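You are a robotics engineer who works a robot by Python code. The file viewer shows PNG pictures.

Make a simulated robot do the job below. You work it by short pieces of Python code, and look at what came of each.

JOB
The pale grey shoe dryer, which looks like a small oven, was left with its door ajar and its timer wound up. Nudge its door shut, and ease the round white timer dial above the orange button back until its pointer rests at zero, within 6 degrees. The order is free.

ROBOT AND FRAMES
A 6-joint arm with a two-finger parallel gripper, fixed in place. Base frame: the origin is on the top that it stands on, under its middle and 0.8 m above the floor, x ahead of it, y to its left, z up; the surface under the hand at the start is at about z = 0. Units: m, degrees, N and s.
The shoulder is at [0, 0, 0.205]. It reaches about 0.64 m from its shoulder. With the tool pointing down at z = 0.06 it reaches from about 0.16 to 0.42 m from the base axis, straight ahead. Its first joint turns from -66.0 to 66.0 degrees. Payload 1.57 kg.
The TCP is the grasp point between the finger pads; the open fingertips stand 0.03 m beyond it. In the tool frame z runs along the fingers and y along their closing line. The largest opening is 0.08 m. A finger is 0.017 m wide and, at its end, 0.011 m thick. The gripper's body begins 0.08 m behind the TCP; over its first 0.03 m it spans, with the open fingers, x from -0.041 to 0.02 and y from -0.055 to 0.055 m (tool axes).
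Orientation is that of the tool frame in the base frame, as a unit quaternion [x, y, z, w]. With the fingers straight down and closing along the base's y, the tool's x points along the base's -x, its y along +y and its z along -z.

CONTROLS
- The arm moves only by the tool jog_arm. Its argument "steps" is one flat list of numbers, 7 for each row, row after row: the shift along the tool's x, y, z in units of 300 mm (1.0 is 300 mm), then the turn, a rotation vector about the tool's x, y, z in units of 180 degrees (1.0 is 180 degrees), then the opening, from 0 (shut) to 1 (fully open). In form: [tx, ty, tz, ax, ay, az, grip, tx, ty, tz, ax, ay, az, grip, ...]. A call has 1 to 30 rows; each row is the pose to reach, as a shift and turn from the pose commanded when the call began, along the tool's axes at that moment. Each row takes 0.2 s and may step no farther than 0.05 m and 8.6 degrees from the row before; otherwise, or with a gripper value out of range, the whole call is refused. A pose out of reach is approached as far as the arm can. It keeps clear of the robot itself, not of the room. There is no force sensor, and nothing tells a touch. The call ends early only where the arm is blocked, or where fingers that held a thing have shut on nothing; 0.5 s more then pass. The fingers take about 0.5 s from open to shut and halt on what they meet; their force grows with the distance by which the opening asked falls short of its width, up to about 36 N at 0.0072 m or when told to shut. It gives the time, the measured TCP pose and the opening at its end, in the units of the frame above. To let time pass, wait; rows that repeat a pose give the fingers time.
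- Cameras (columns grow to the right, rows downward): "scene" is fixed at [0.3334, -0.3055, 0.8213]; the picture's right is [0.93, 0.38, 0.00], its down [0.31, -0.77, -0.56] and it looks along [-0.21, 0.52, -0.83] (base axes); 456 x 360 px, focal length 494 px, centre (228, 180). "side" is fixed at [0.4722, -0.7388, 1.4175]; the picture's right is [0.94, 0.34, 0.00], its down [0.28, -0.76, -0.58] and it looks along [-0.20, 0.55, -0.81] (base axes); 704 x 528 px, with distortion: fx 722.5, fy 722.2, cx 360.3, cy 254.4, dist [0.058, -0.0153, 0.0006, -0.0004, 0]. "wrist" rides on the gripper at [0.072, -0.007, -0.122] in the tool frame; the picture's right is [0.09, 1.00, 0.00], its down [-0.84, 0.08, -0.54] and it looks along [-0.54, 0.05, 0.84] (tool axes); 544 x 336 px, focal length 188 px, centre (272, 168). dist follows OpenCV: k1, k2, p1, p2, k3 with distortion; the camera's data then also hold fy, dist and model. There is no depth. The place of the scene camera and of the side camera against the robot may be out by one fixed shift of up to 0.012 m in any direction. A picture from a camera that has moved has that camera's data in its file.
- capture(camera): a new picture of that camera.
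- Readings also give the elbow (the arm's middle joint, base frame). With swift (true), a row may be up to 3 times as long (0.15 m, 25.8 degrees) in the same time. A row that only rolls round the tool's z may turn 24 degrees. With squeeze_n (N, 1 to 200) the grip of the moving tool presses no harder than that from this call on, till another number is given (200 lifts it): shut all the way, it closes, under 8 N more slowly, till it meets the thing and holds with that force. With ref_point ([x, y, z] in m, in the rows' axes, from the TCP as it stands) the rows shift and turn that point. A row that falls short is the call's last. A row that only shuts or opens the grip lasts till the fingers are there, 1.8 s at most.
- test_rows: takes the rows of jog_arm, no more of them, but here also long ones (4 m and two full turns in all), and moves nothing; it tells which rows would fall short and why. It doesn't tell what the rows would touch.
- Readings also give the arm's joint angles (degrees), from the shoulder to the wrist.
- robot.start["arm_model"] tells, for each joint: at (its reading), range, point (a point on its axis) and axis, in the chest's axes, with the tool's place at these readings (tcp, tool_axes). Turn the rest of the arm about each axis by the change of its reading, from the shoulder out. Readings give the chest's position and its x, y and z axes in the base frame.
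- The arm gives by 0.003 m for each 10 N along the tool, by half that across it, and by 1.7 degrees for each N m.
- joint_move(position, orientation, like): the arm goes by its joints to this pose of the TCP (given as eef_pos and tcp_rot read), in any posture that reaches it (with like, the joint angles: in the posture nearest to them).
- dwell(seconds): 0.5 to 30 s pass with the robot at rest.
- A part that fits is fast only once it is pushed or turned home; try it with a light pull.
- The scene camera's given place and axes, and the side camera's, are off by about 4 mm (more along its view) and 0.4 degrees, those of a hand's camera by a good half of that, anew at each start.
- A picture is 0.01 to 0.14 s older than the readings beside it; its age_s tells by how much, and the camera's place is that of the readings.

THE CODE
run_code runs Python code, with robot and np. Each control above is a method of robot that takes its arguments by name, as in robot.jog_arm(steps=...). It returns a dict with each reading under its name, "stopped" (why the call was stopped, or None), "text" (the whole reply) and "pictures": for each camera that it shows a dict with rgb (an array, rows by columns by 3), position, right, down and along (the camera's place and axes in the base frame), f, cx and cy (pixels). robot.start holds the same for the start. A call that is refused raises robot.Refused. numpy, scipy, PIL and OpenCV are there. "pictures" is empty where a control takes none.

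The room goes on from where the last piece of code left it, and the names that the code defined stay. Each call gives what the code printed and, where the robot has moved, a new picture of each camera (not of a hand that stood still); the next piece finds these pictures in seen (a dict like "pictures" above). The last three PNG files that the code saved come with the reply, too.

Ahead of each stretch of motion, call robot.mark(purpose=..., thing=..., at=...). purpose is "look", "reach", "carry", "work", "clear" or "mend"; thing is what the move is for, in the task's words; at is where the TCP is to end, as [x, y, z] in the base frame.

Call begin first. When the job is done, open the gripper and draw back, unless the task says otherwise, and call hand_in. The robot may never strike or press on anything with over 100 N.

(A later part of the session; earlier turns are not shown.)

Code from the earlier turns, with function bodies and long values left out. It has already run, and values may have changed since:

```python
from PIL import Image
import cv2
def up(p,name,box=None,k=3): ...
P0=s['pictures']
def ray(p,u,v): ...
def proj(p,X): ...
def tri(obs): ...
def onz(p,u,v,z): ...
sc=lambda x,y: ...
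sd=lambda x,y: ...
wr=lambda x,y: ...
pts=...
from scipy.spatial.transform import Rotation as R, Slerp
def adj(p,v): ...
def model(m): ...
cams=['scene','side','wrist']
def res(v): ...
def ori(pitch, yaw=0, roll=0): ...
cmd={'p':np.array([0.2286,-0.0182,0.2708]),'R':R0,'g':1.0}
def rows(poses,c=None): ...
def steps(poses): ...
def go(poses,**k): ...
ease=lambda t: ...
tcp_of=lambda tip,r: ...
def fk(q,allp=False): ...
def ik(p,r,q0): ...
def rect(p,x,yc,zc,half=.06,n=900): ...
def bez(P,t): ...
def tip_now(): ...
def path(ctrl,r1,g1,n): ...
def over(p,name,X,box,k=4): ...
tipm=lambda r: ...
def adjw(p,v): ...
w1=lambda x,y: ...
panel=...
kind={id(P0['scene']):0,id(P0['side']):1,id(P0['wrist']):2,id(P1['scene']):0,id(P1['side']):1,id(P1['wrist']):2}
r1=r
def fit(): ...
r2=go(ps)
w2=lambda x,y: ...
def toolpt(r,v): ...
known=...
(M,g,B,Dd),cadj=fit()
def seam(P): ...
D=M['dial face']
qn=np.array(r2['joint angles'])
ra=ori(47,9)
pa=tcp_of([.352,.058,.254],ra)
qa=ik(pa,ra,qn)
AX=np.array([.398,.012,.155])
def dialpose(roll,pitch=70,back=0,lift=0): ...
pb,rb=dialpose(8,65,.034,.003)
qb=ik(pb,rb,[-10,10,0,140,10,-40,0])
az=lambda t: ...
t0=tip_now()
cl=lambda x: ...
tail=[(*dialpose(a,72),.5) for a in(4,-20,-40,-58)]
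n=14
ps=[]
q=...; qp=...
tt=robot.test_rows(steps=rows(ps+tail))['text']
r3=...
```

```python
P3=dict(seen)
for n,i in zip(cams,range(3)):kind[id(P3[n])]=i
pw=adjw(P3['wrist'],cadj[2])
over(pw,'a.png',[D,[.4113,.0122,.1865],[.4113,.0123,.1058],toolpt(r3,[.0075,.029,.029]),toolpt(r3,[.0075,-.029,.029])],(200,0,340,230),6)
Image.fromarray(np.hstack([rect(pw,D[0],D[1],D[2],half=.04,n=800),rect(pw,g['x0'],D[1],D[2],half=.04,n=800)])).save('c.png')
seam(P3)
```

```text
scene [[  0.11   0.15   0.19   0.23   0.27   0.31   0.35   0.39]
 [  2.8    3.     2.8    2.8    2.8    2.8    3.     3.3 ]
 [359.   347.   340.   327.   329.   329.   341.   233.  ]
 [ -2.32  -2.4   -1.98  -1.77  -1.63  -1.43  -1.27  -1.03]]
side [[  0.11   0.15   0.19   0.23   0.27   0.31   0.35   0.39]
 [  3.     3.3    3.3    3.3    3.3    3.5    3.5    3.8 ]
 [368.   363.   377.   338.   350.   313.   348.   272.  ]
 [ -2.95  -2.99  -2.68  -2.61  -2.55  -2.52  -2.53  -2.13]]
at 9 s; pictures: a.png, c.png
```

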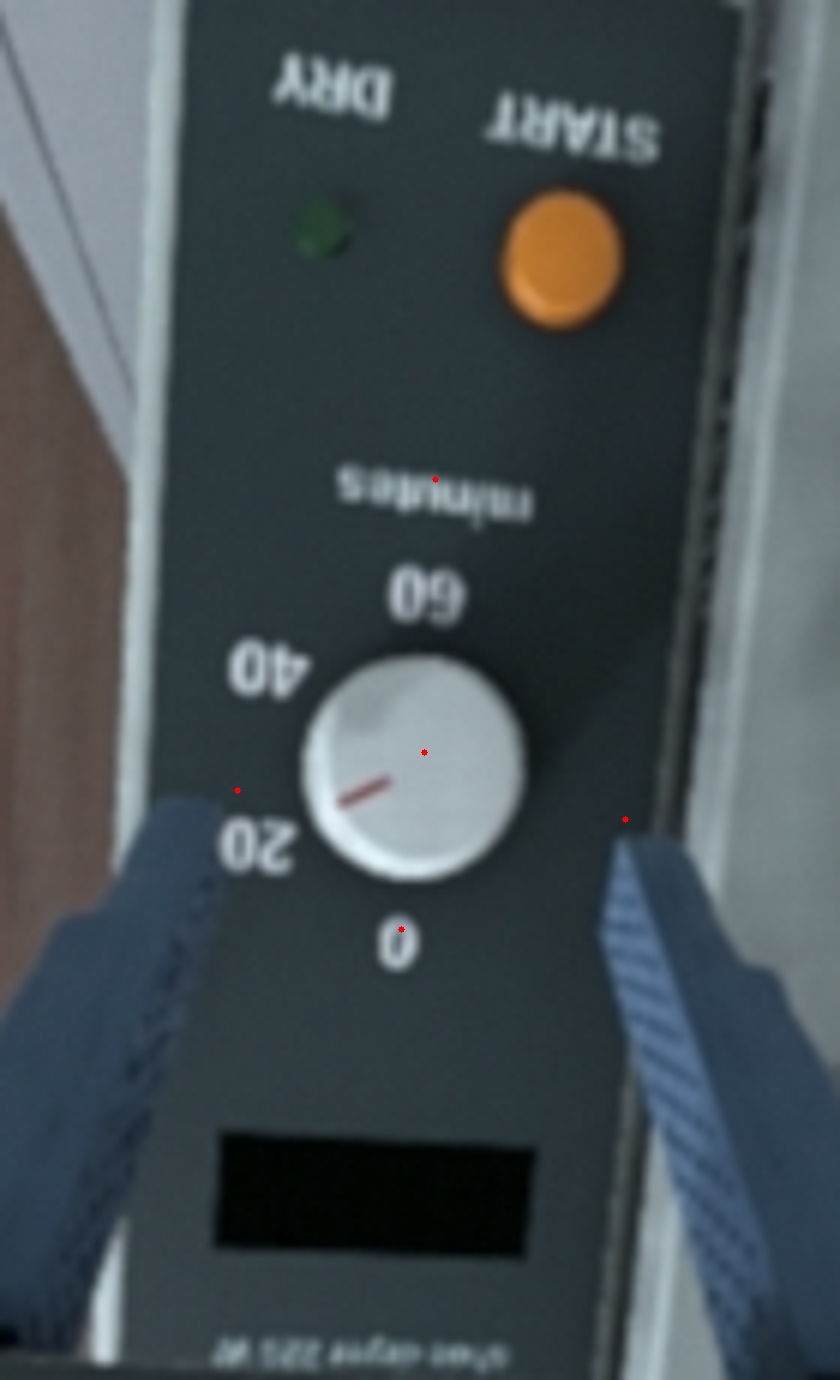

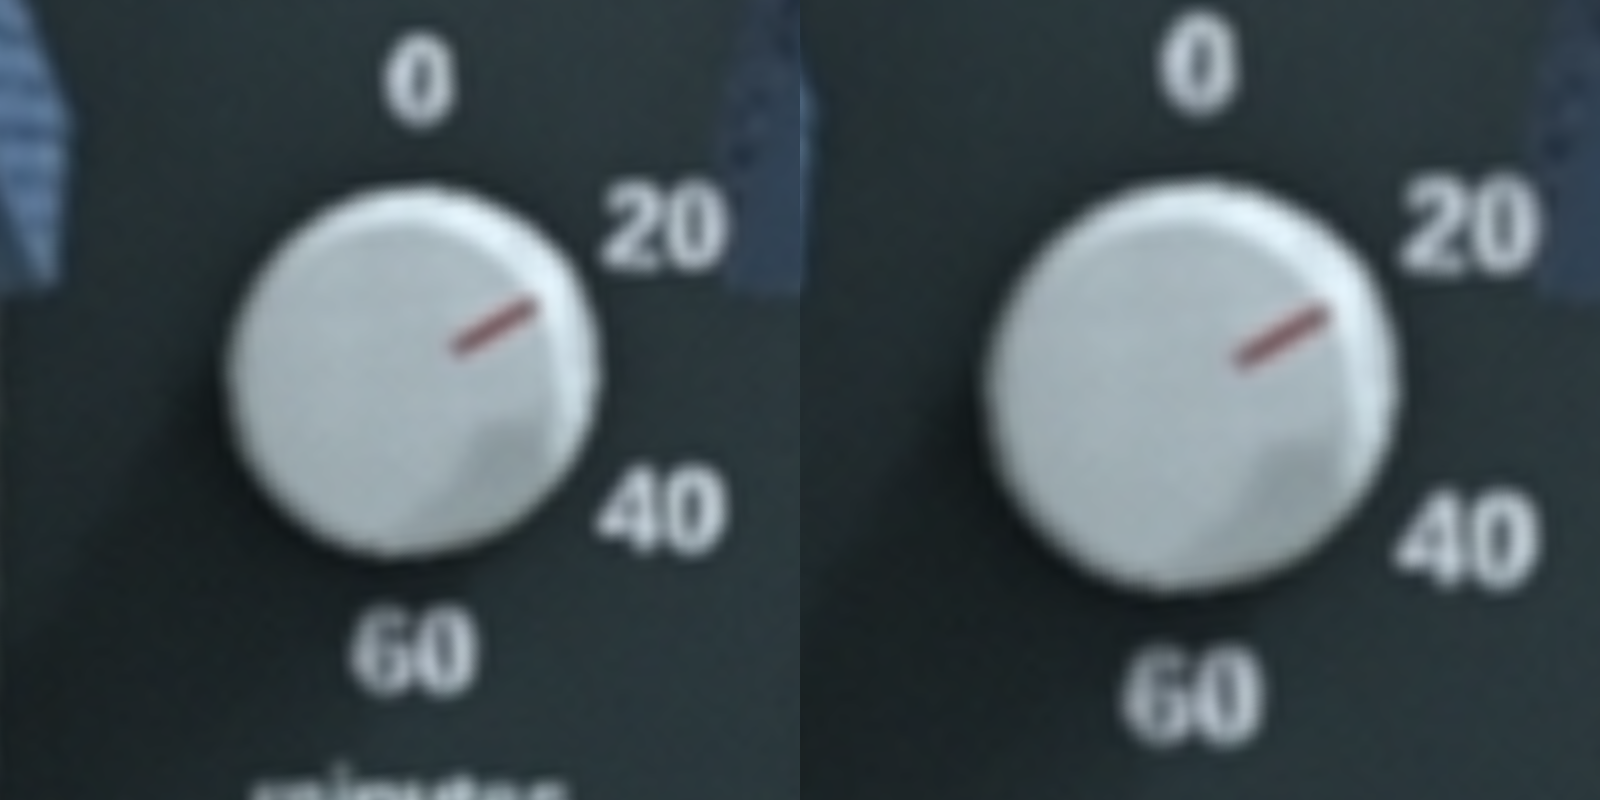

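```python
w3=lambda x,y:(P3['wrist'],200+x/6,y/6)
pts['dial face'].append(w3(425,762))
for k,v in {'zero':(398,942),'20':(258,845),'minutes':(435,491),'start':(573,127),'dry':(333,87),'d1':(219,1131),'d2':(537,1148),'d3':(526,1259),'d4':(213,1247)}.items():panel[k].append(w3(*v))
known+=[(toolpt(r3,[.0075,0,.029]),w3(421,819))]
(M,g,B,Dd),cadj=fit();D=M['dial face']
# check with the cameras as given
for k in('zero','minutes','d1','d2'):print(k,tri(panel[k])[0])
print(tri(pts['dial face'][2:]))
```

```text
78.002343358466 206
x0 0.4086(0.0004), y0 -0.0380(0.0006), yaw -0.0458(0.1977), zb 0.0163(0.0013), zt 0.3003(0.0006), W 0.4112(0.0023), Wp 0.1015(0.0007), D 0.3552(0.0016), hx -0.0034(0.0011), hy 0.4108(0.0021), ang 20.1760(0.2118), L 0.3118(0.0020), T 0.0136(0.0007), dzb 0.0137(0.0019), dzt 0.3006(0.0007), dy 0.0500(0.0004), dz 0.1561(0.0005), dh 0.0200(0.0004), hs 0.2896(0.0025), hn 0.0355(0.0010), hz0 0.1010(0.0031), hz1 0.2140(0.0020), sx 0.3444(0.0006), sy 0.0503(0.0006)
[[-0.0041  0.0051  0.0012 -0.1382  0.1988 -0.0616]
 [-0.002   0.0139 -0.0028 -0.1697  0.01   -0.2631]
 [ 0.0011  0.0014 -0.0064 -0.0128  0.2884  0.3851]]
zero [0.4087 0.0124 0.1877]
20 [ 0.4087 -0.0146  0.1719]
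led [ 0.4087 -0.0114  0.0686]
minutes [0.4087 0.0124 0.1074]
start [0.4087 0.0314 0.0455]
dry [ 0.4087 -0.0099  0.0456]
d1 [ 0.4087 -0.0185  0.2253]
d2 [0.4087 0.0427 0.2255]
d3 [0.4087 0.0427 0.2485]
d4 [ 0.4087 -0.0185  0.2481]
c1 [ 0.4086 -0.0348  0.2907]
c2 [0.4087 0.0593 0.2904]
dial [0.3887 0.0119 0.1561]
zero [0.4092 0.0114 0.1867]
minutes [0.4084 0.0111 0.1088]
d1 [ 0.4119 -0.0189  0.2243]
d2 [0.4118 0.0417 0.2241]
(array([0.3909, 0.0106, 0.1555]), [array([0.7, 1.8]), array([-0.1, -0.6]), array([-1.7, -2.7]), array([ 0.5, -0.5])])
at 9 s; pictures: none, as the robot has not moved
```

```python
AX=np.array([.3963,.012,.1568])
pg,rg=dialpose(3,73)
tg=pg+rg.apply([0,0,.03]);print(tg)
ps=path([[.387,.012,.161],tg],rg,.66,6)
q=np.array(r3['joint angles'])
for p_,r_,_ in ps:q=ik(p_,r_,q);print(q.round(1))
ps.append((pg,rg,0.0))
tt=robot.test_rows(steps=rows(ps))['text'];print(tt)
if 'every row is in reach' in tt:
    robot.mark(purpose='reach',thing='round white timer dial',at=pg.tolist())
    r4=go(ps,squeeze_n=16)
```

```text
[0.40251598 0.01209946 0.15490219]
[-12.9   3.6   0.  145.6  13.7 -35.3  -7.4]
[-13.6   7.    0.  145.9  14.2 -40.5  -6.2]
[-14.5  11.5   0.  145.7  15.1 -46.8  -4.7]
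[-15.3  16.    0.  145.1  16.  -52.6  -3.2]
[-15.8  19.3   0.  144.2  16.8 -56.5  -2. ]
[-16.   20.6   0.  143.8  17.1 -58.   -1.6]
every row is in reach
clock: 11.5
eef_pos: [0.3742, 0.0125, 0.1645]
tcp_rot: [0.015, 0.803, 0.021, 0.595]
width: 0.0361
joint angles: [-16.2, 20.6, 0.0, 143.9, 17.3, -58.2, -1.7]
elbow: [0.097, 0.03, 0.4089]
joints allow a turn about the tool's z of: [170.0, -170.0]
chest position: [-0.0001, -0.0006, 0.2046]
chest axes: [[1.0, 0.0, 0.0], [0.0, 1.0, 0.0], [0.0, 0.0, 1.0]]
stopped None cmd [0.3738 0.0116 0.1637] err [0.0004 0.0009 0.0008] [-0.04 -0.08  0.05]
at 12 s; pictures: scene, wrist, side
```

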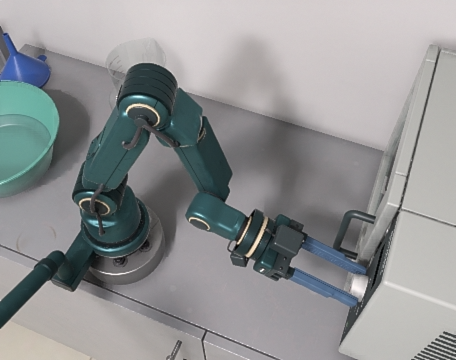

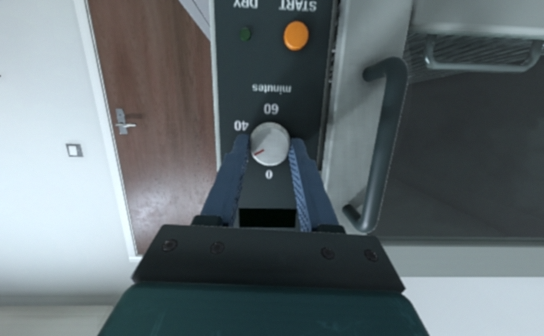

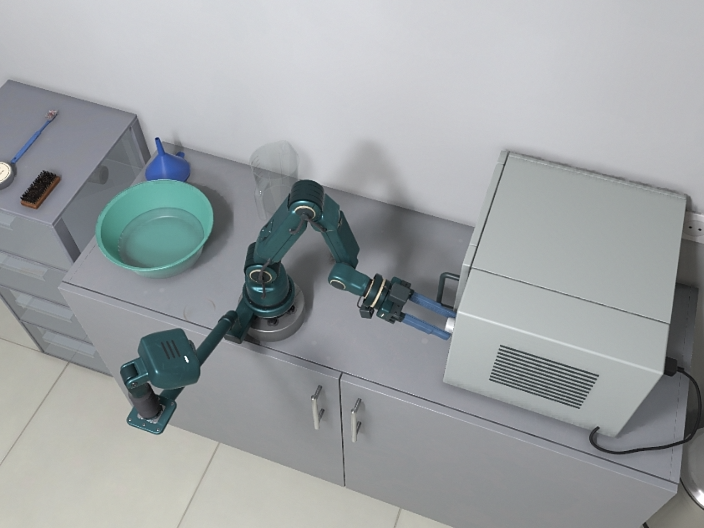

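```python
P4=dict(seen)
def pointer(p,name='c.png'):
    pw=adjw(p,cadj[2]);a=rect(pw,D[0],D[1],D[2],half=.04,n=800);b=rect(pw,g['x0'],D[1],D[2],half=.04,n=800)
    f=a.astype(float);red=cv2.GaussianBlur(f[...,0]-(f[...,1]+f[...,2])/2,(0,0),3)
    yy,xx=np.mgrid[:800,:800];m=np.hypot(xx-400,yy-400)<190
    red=(red-np.median(red[m]))*m;w=np.clip(red-.4*red.max(),0,None)
    c=np.array([(w*xx).sum(),(w*yy).sum()])/w.sum();C=np.cov(np.c_[xx.ravel(),yy.ravel()].T,aweights=w.ravel());v=np.linalg.eigh(C)[1][:,1]
    if v@(c-400)<0:v=-v
    print('centroid',c.round(),'angle by place',np.degrees(np.arctan2(c[0]-400,400-c[1])).round(1),'by direction',np.degrees(np.arctan2(v[0],-v[1])).round(1))
    im=np.hstack([a,b]).copy()
    for x in(400,1200):cv2.line(im,(x,0),(x,799),(0,255,0),1)
    cv2.line(im,(0,400),(1599,400),(0,255,0),1);Image.fromarray(im).save(name)
pointer(P3['wrist']);pointer(P4['wrist'])
up(P4['scene'],'a.png',(300,230,400,330),9)
```

```text
centroid [494. 342.] angle by place 58.0 by direction 59.3
centroid [486. 347.] angle by place 58.4 by direction 61.0
at 12 s; pictures: c.png, a.png
```

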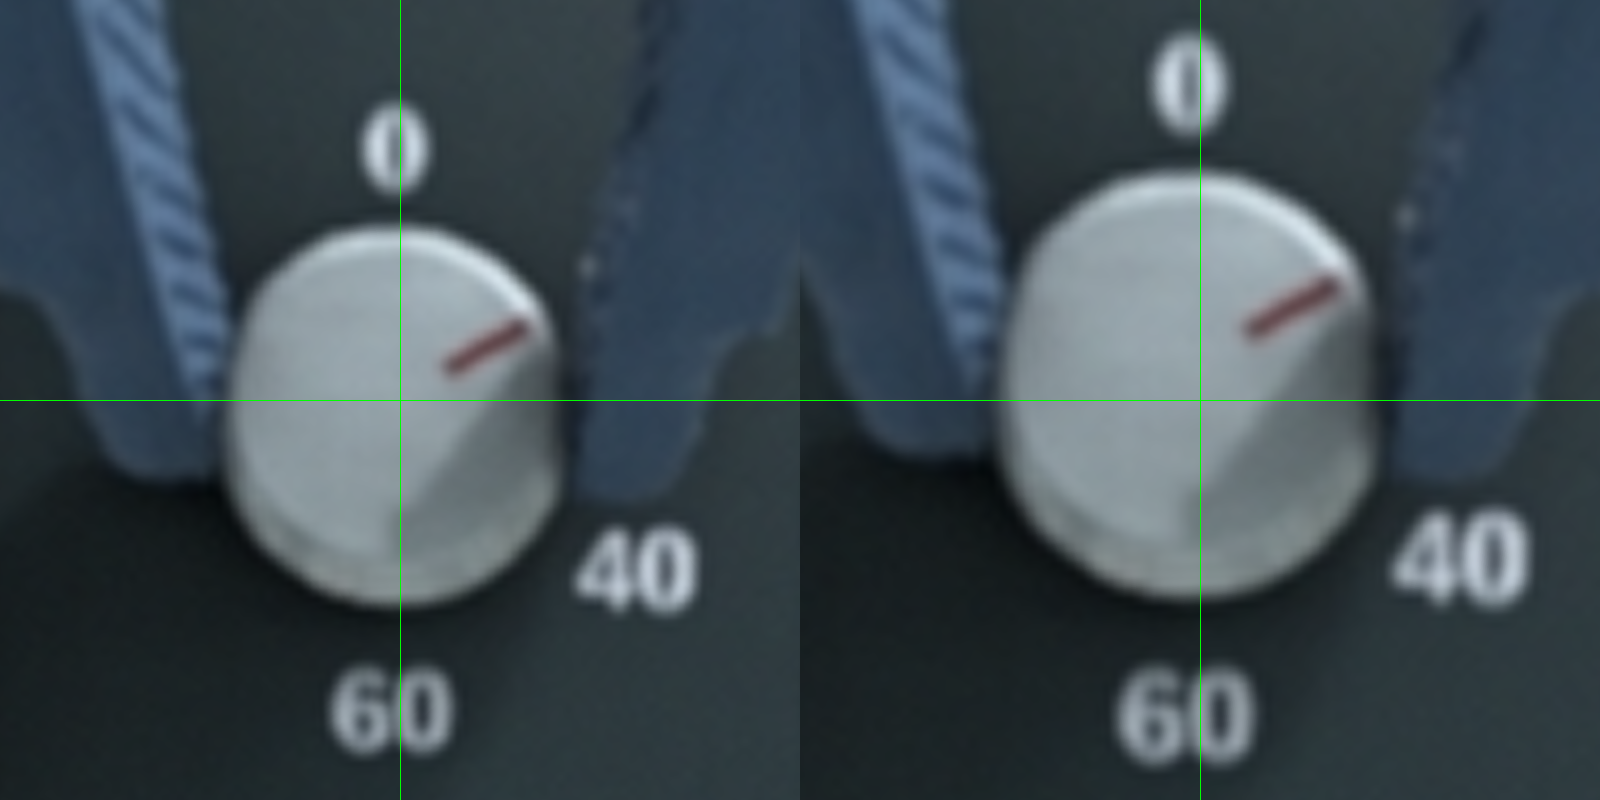

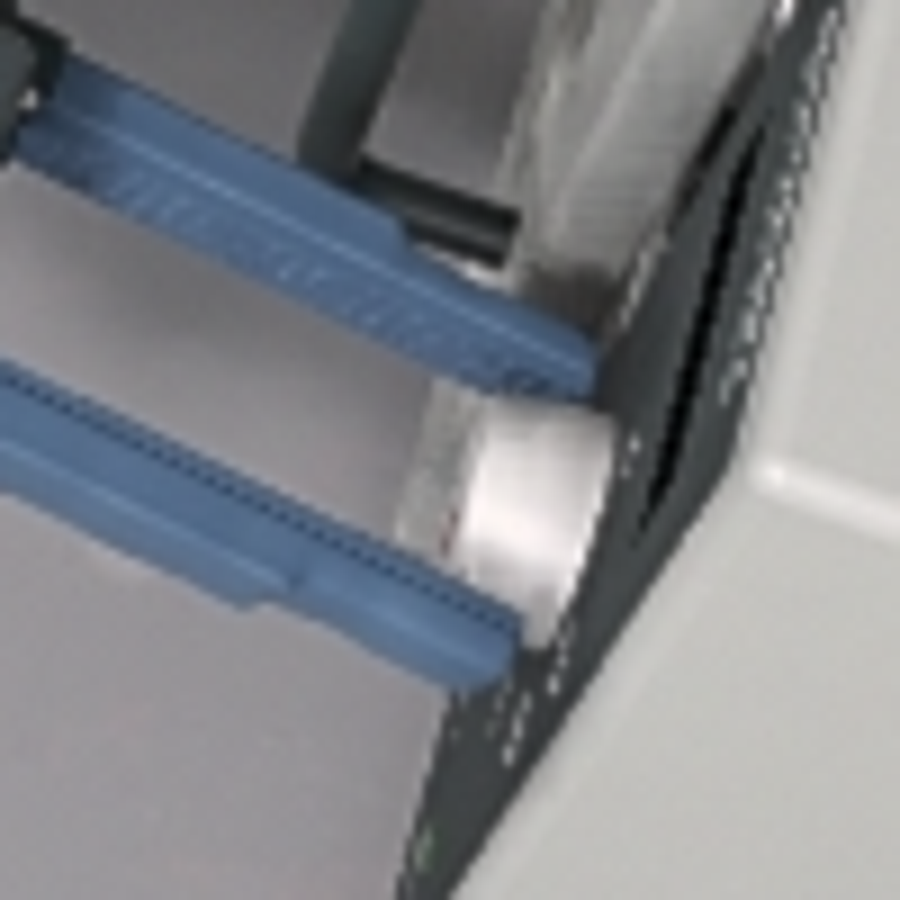

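```python
C0=np.array([.4,.0124,.156])
def turn(a,n):
    o=[]
    for i in range(1,n+1):
        w=R.from_euler('x',a*ease(i/n),degrees=True);o.append((C0+w.apply(cmd['p']-C0),w*cmd['R'],0.0))
    return o
ps=turn(-60,15)
tt=robot.test_rows(steps=rows(ps))['text'];print(steps(ps),tt)
if 'every row is in reach' in tt:
    robot.mark(purpose='work',thing='round white timer dial',at=ps[-1][0].tolist())
    r5=go(ps)
    pointer(robot.capture(camera='wrist')['pictures']['wrist'])
```

```text
(np.float64(0.0008046639011139942), np.float64(5.991111111111113)) every row is in reach
clock: 14.9
eef_pos: [0.3729, 0.0195, 0.1603]
tcp_rot: [-0.286, 0.705, -0.382, 0.524]
width: 0.0361
joint angles: [-31.5, 32.6, 0.0, 133.9, 48.0, -71.6, -68.2]
elbow: [0.1221, 0.0745, 0.3833]
joints allow a turn about the tool's z of: [240.0, -100.0]
chest position: [-0.0001, -0.0006, 0.2046]
chest axes: [[1.0, 0.0, 0.0], [0.0, 1.0, 0.0], [0.0, 0.0, 1.0]]
stopped None cmd [0.3738 0.0187 0.1605] err [-0.0009  0.0008 -0.0002] [-0.03 -0.04  0.37]
centroid [377. 297.] angle by place -12.5 by direction 1.2
at 15 s; pictures: scene, wrist, side, c.png
```

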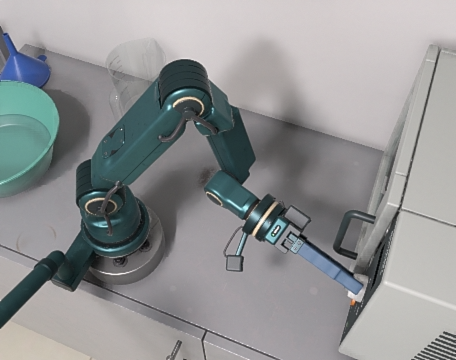

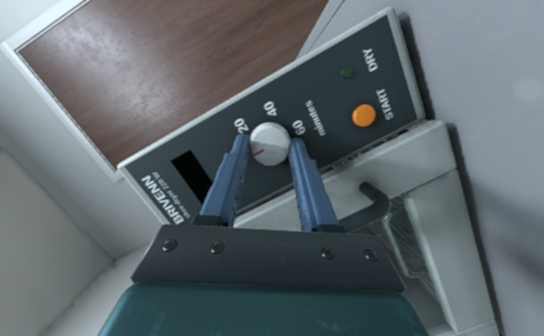

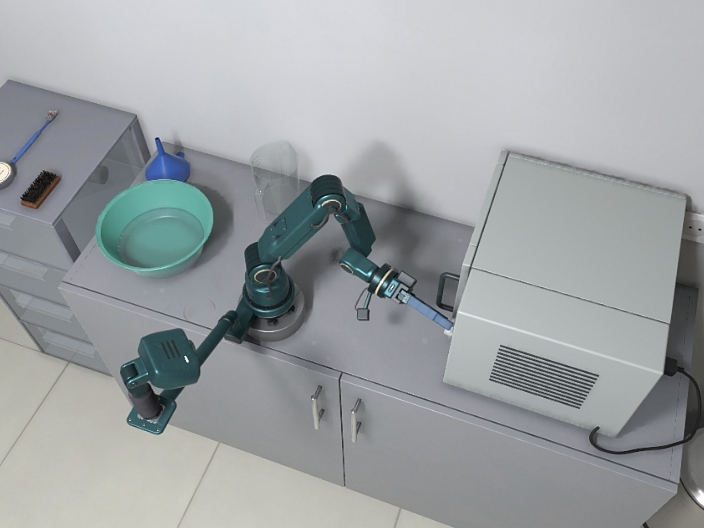

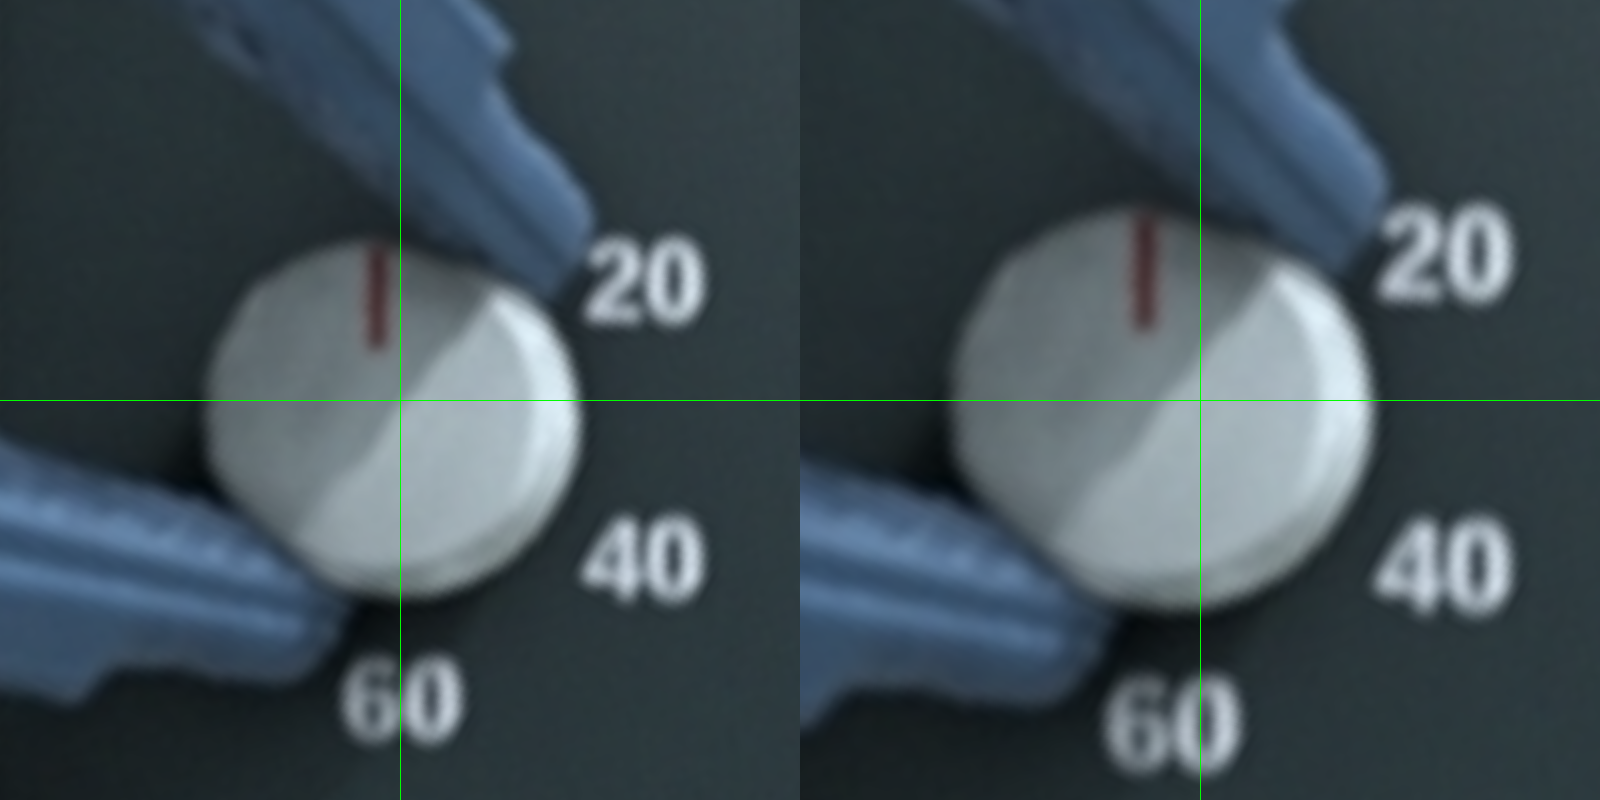

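```python
t0=tip_now();rE=ori(52,0,-45);sl=Slerp([0,1],R.concatenate([cmd['R'],rE]))
ps=[(cmd['p'],cmd['R'],.72)];n=11;q=np.array(r5['joint angles'])
for i in range(1,n+1):
    t=ease(i/n);tip=bez([t0,[.365,.020,.158],[.32,.004,.195]],t);rr=sl(t)
    ps.append((tcp_of(tip,rr),rr,.72+.28*cl((t-.3)/.7)));q=ik(ps[-1][0],rr,q)
    o=ps[-1][2]*.04
    F=np.array([ps[-1][0]+rr.apply([x,sy*(o+y),z]) for x in(-.009,.009) for sy in(-1,1) for y in(0,.015) for z in np.linspace(-.08,.03,12)])
    dh=np.hypot(np.clip(.359-F[:,0],0,None),F[:,1]-.083).min()-.006
    dd=np.hypot(np.clip(.3887-F[:,0],0,None),np.clip(np.hypot(F[:,1]-.0124,F[:,2]-.156)-.019,0,None)).min()
    print(tip.round(3),q.round(0),round(dh,3),round(dd,3))
print(steps(ps),robot.test_rows(steps=rows(ps))['text'])
```

```text
[0.401 0.012 0.156] [-32.  32.   0. 134.  49. -71. -69.] 0.022 0.01
[0.396 0.013 0.156] [-33.  30.   0. 133.  52. -69. -70.] 0.021 0.011
[0.389 0.014 0.158] [-35.  28.   0. 133.  57. -67. -73.] 0.02 0.01
[0.379 0.014 0.16 ] [-36.  24.   0. 133.  62. -64. -77.] 0.021 0.012
[0.369 0.014 0.164] [-38.  20.   0. 132.  69. -61. -82.] 0.022 0.019
[0.357 0.013 0.17 ] [-39.  16.   0. 131.  76. -59. -88.] 0.024 0.029
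[0.346 0.011 0.176] [-39.  11.   0. 130.  83. -58. -95.] 0.027 0.039
[0.336 0.009 0.183] [ -39.    7.    0.  129.   89.  -57. -102.] 0.031 0.049
[0.328 0.007 0.189] [ -39.    4.    0.  128.   95.  -57. -107.] 0.036 0.057
[0.322 0.005 0.193] [ -39.    1.    0.  127.   98.  -57. -111.] 0.041 0.062
[0.32  0.004 0.195] [ -39.    0.    0.  127.   99.  -57. -112.] 0.042 0.064
(np.float64(0.012846915642645328), np.float64(3.284562029611443)) every row is in reach
at 15 s; pictures: scene, wrist, side
```

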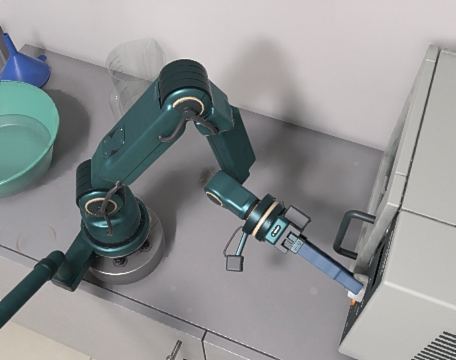

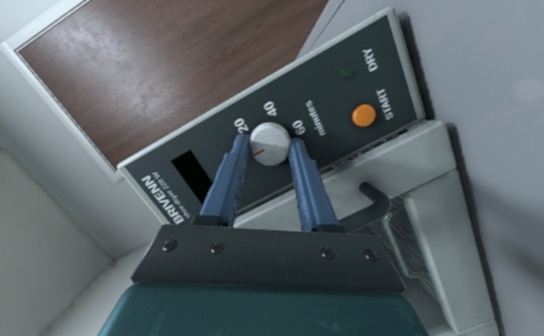

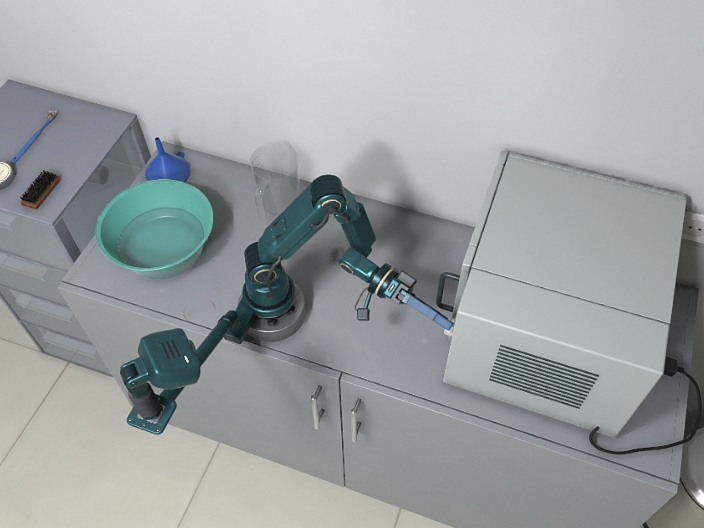

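```python
rE=ori(50,0,-40);sl=Slerp([0,1],R.concatenate([cmd['R'],rE]))
ps=[(cmd['p'],cmd['R'],.72)];n=11;q=np.array(r5['joint angles']);mx=0
for i in range(1,n+1):
    t=ease(i/n);tip=bez([t0,[.36,.020,.158],[.308,-.012,.188]],t);rr=sl(t)
    ps.append((tcp_of(tip,rr),rr,.72+.28*cl((t-.3)/.7)));q=ik(ps[-1][0],rr,q);mx=max(mx,q[3])
tt=robot.test_rows(steps=rows(ps))['text'];print(q.round(0),mx,tt)
if 'every row is in reach' in tt and mx<145:
    robot.mark(purpose='clear',thing='round white timer dial',at=ps[-1][0].tolist())
    r6=go(ps)
    PF={n_:robot.capture(camera=n_)['pictures'][n_] for n_ in cams}
    pointer(PF['wrist']);seam(PF)
```

```text
[ -33.   -5.    0.  131.  102.  -51. -114.] 133.63296231932102 every row is in reach
clock: 18.0
eef_pos: [0.285, 0.0006, 0.2021]
tcp_rot: [-0.144, 0.852, -0.31, 0.397]
width: 0.0791
joint angles: [-33.2, -5.7, 0.0, 131.1, 101.9, -51.4, -114.0]
elbow: [-0.0015, 0.002, 0.4316]
joints allow a turn about the tool's z of: [280.0, -50.0]
chest position: [-0.0001, -0.0006, 0.2046]
chest axes: [[1.0, 0.0, 0.0], [0.0, 1.0, 0.0], [0.0, 0.0, 1.0]]
stopped None cmd [0.285  0.0004 0.2028] err [-0.      0.0002 -0.0007] [ 0.03  0.01 -0.06]
centroid [386. 304.] angle by place -8.4 by direction 2.9
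scene [[  0.11   0.15   0.19   0.23   0.27   0.31   0.35   0.39]
 [  2.8    3.     2.5    2.8    2.8    2.8    2.8    3.5 ]
 [361.   343.   335.   325.   326.   326.   345.   200.  ]
 [ -1.81  -1.87  -1.52  -1.31  -1.18  -1.04  -0.78  -0.62]]
side [[  0.11   0.15   0.19   0.23   0.27   0.31   0.35   0.39]
 [  3.3    3.     3.3    3.3    3.3    3.3    3.5    4.  ]
 [364.   360.   379.   334.   349.   312.   346.   248.  ]
 [ -2.36  -2.37  -2.1   -2.07  -2.07  -2.06  -2.07  -1.57]]
at 18 s; pictures: scene, wrist, side, c.png
```

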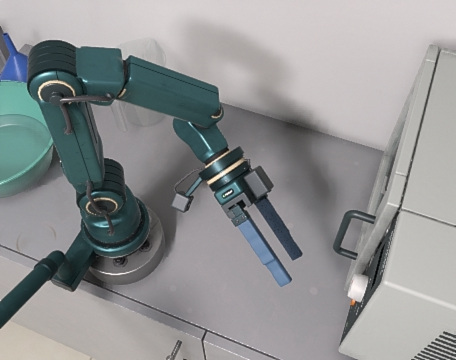

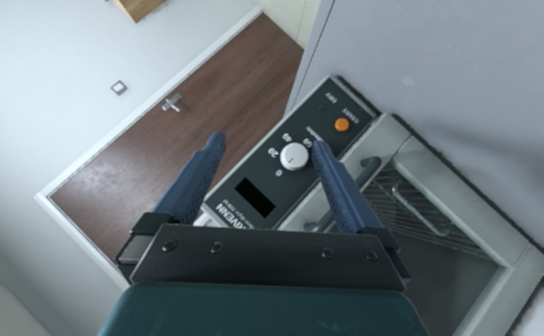

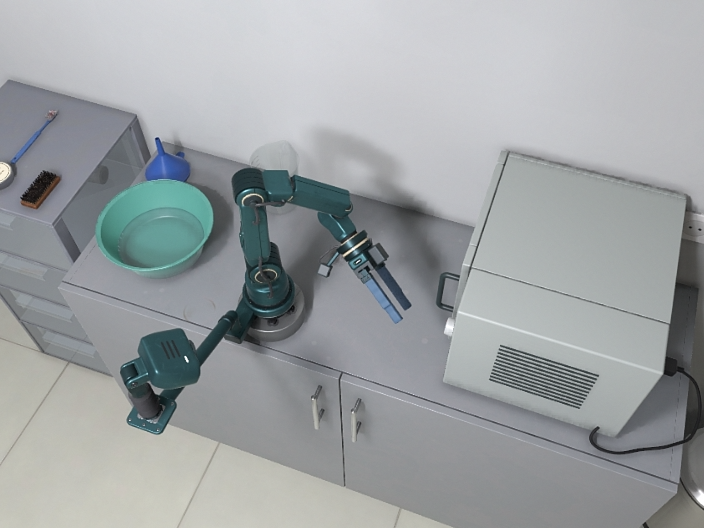

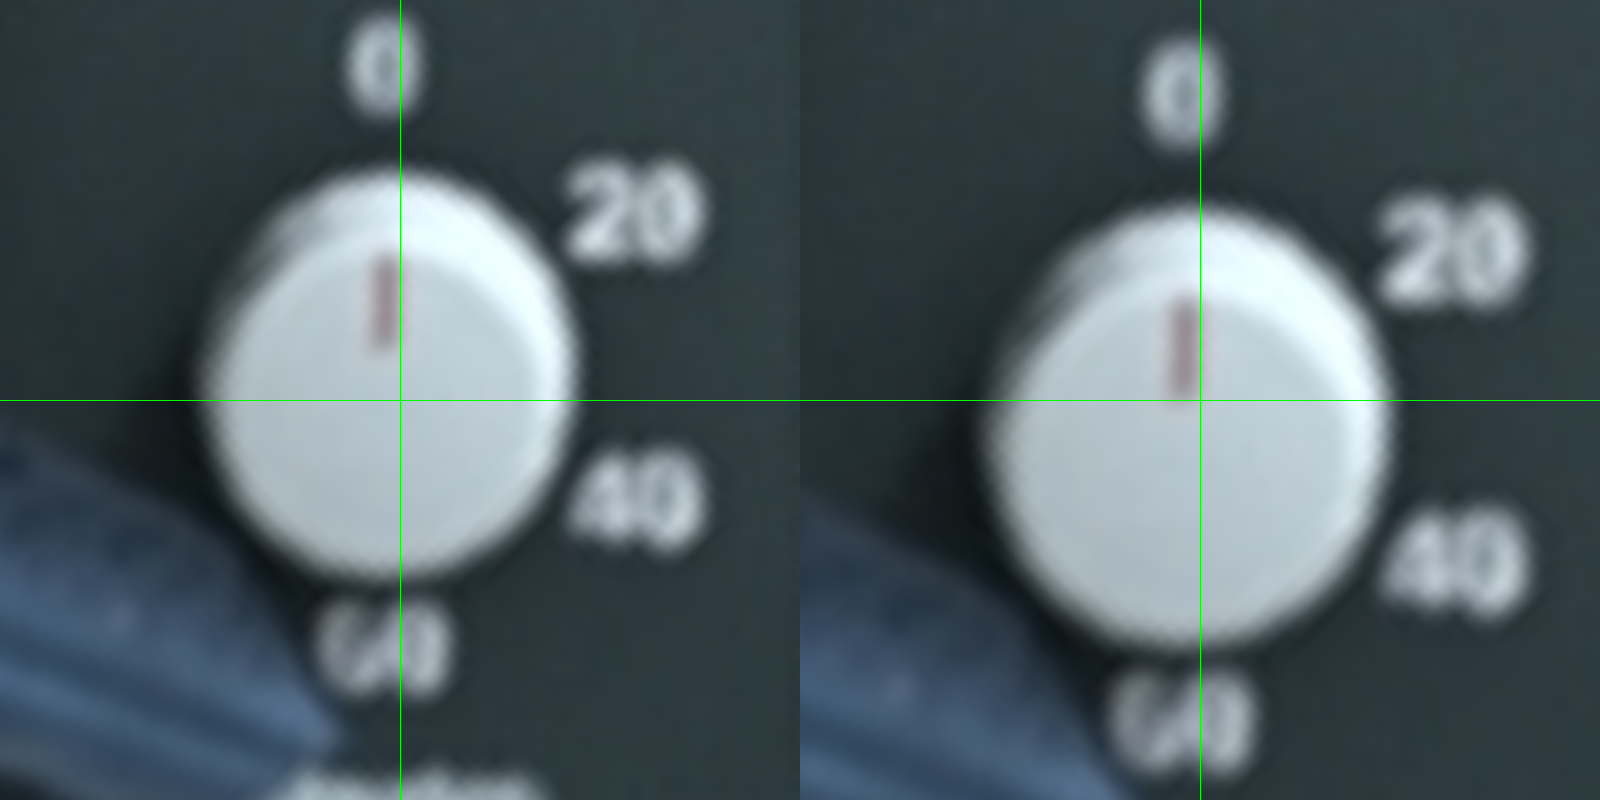

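```python
L=[robot.capture(camera='wrist')['pictures']['wrist'] for _ in range(4)]
p=dict(L[0]);p['rgb']=np.mean([l['rgb'] for l in L],0).round().astype(np.uint8)
pointer(p)
pw=adjw(p,cadj[2]);b=rect(pw,g['x0'],D[1],D[2],half=.04,n=800).astype(float).mean(2)
for nm,(a0,a1) in(('0',(25,165)),('60',(672,790))):
    w=np.clip(b[a0:a1,295:480]-110,0,None);print(nm,(w.sum(0)*np.arange(295,480)).sum()/w.sum())
for nm,bx in(('vent',(480,335,610,420)),('basin',(95,135,205,280))):
    A=[cv2.cvtColor(P['side']['rgb'],cv2.COLOR_RGB2GRAY)[bx[1]:bx[3],bx[0]:bx[2]].astype(np.float32) for P in(P0,P3,PF)]
    print(nm,[cv2.findTransformECC(A[0],a,np.eye(2,3,dtype=np.float32),cv2.MOTION_TRANSLATION)[1][:,2].round(2) for a in A[1:]],'px, about 2 mm each')
```

```text
centroid [386. 304.] angle by place -8.3 by direction 2.1
0 382.25082609934776
60 403.71990876913463
vent [array([-0.02, -0.01], dtype=float32), array([0.01, 0.01], dtype=float32)] px, about 2 mm each
basin [array([-0.01,  0.  ], dtype=float32), array([-0.02,  0.  ], dtype=float32)] px, about 2 mm each
at 18 s; pictures: c.png
```

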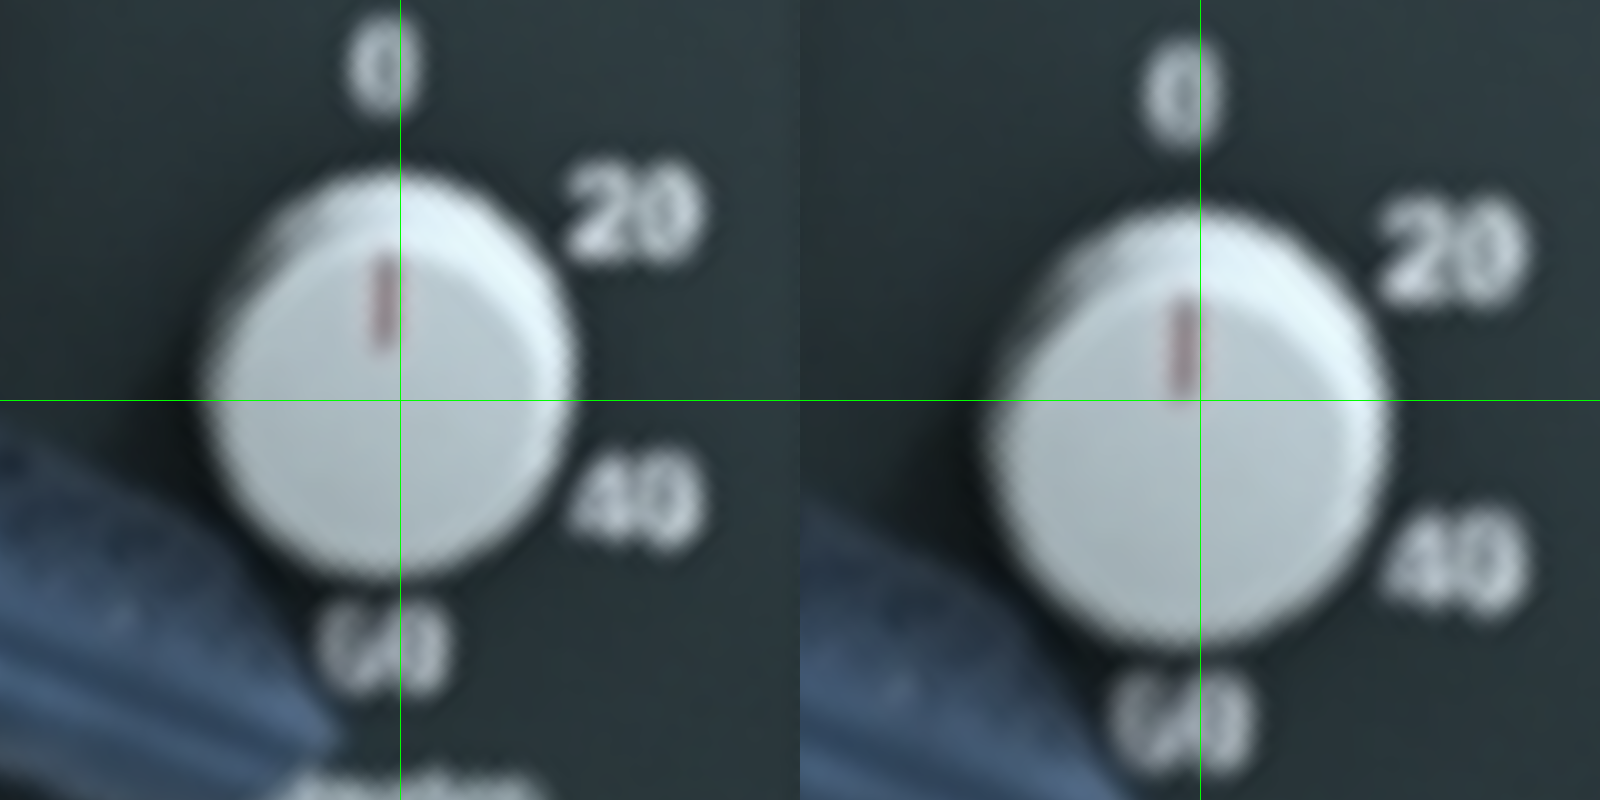

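Request:
hand_in()

```text
Handed in.
```

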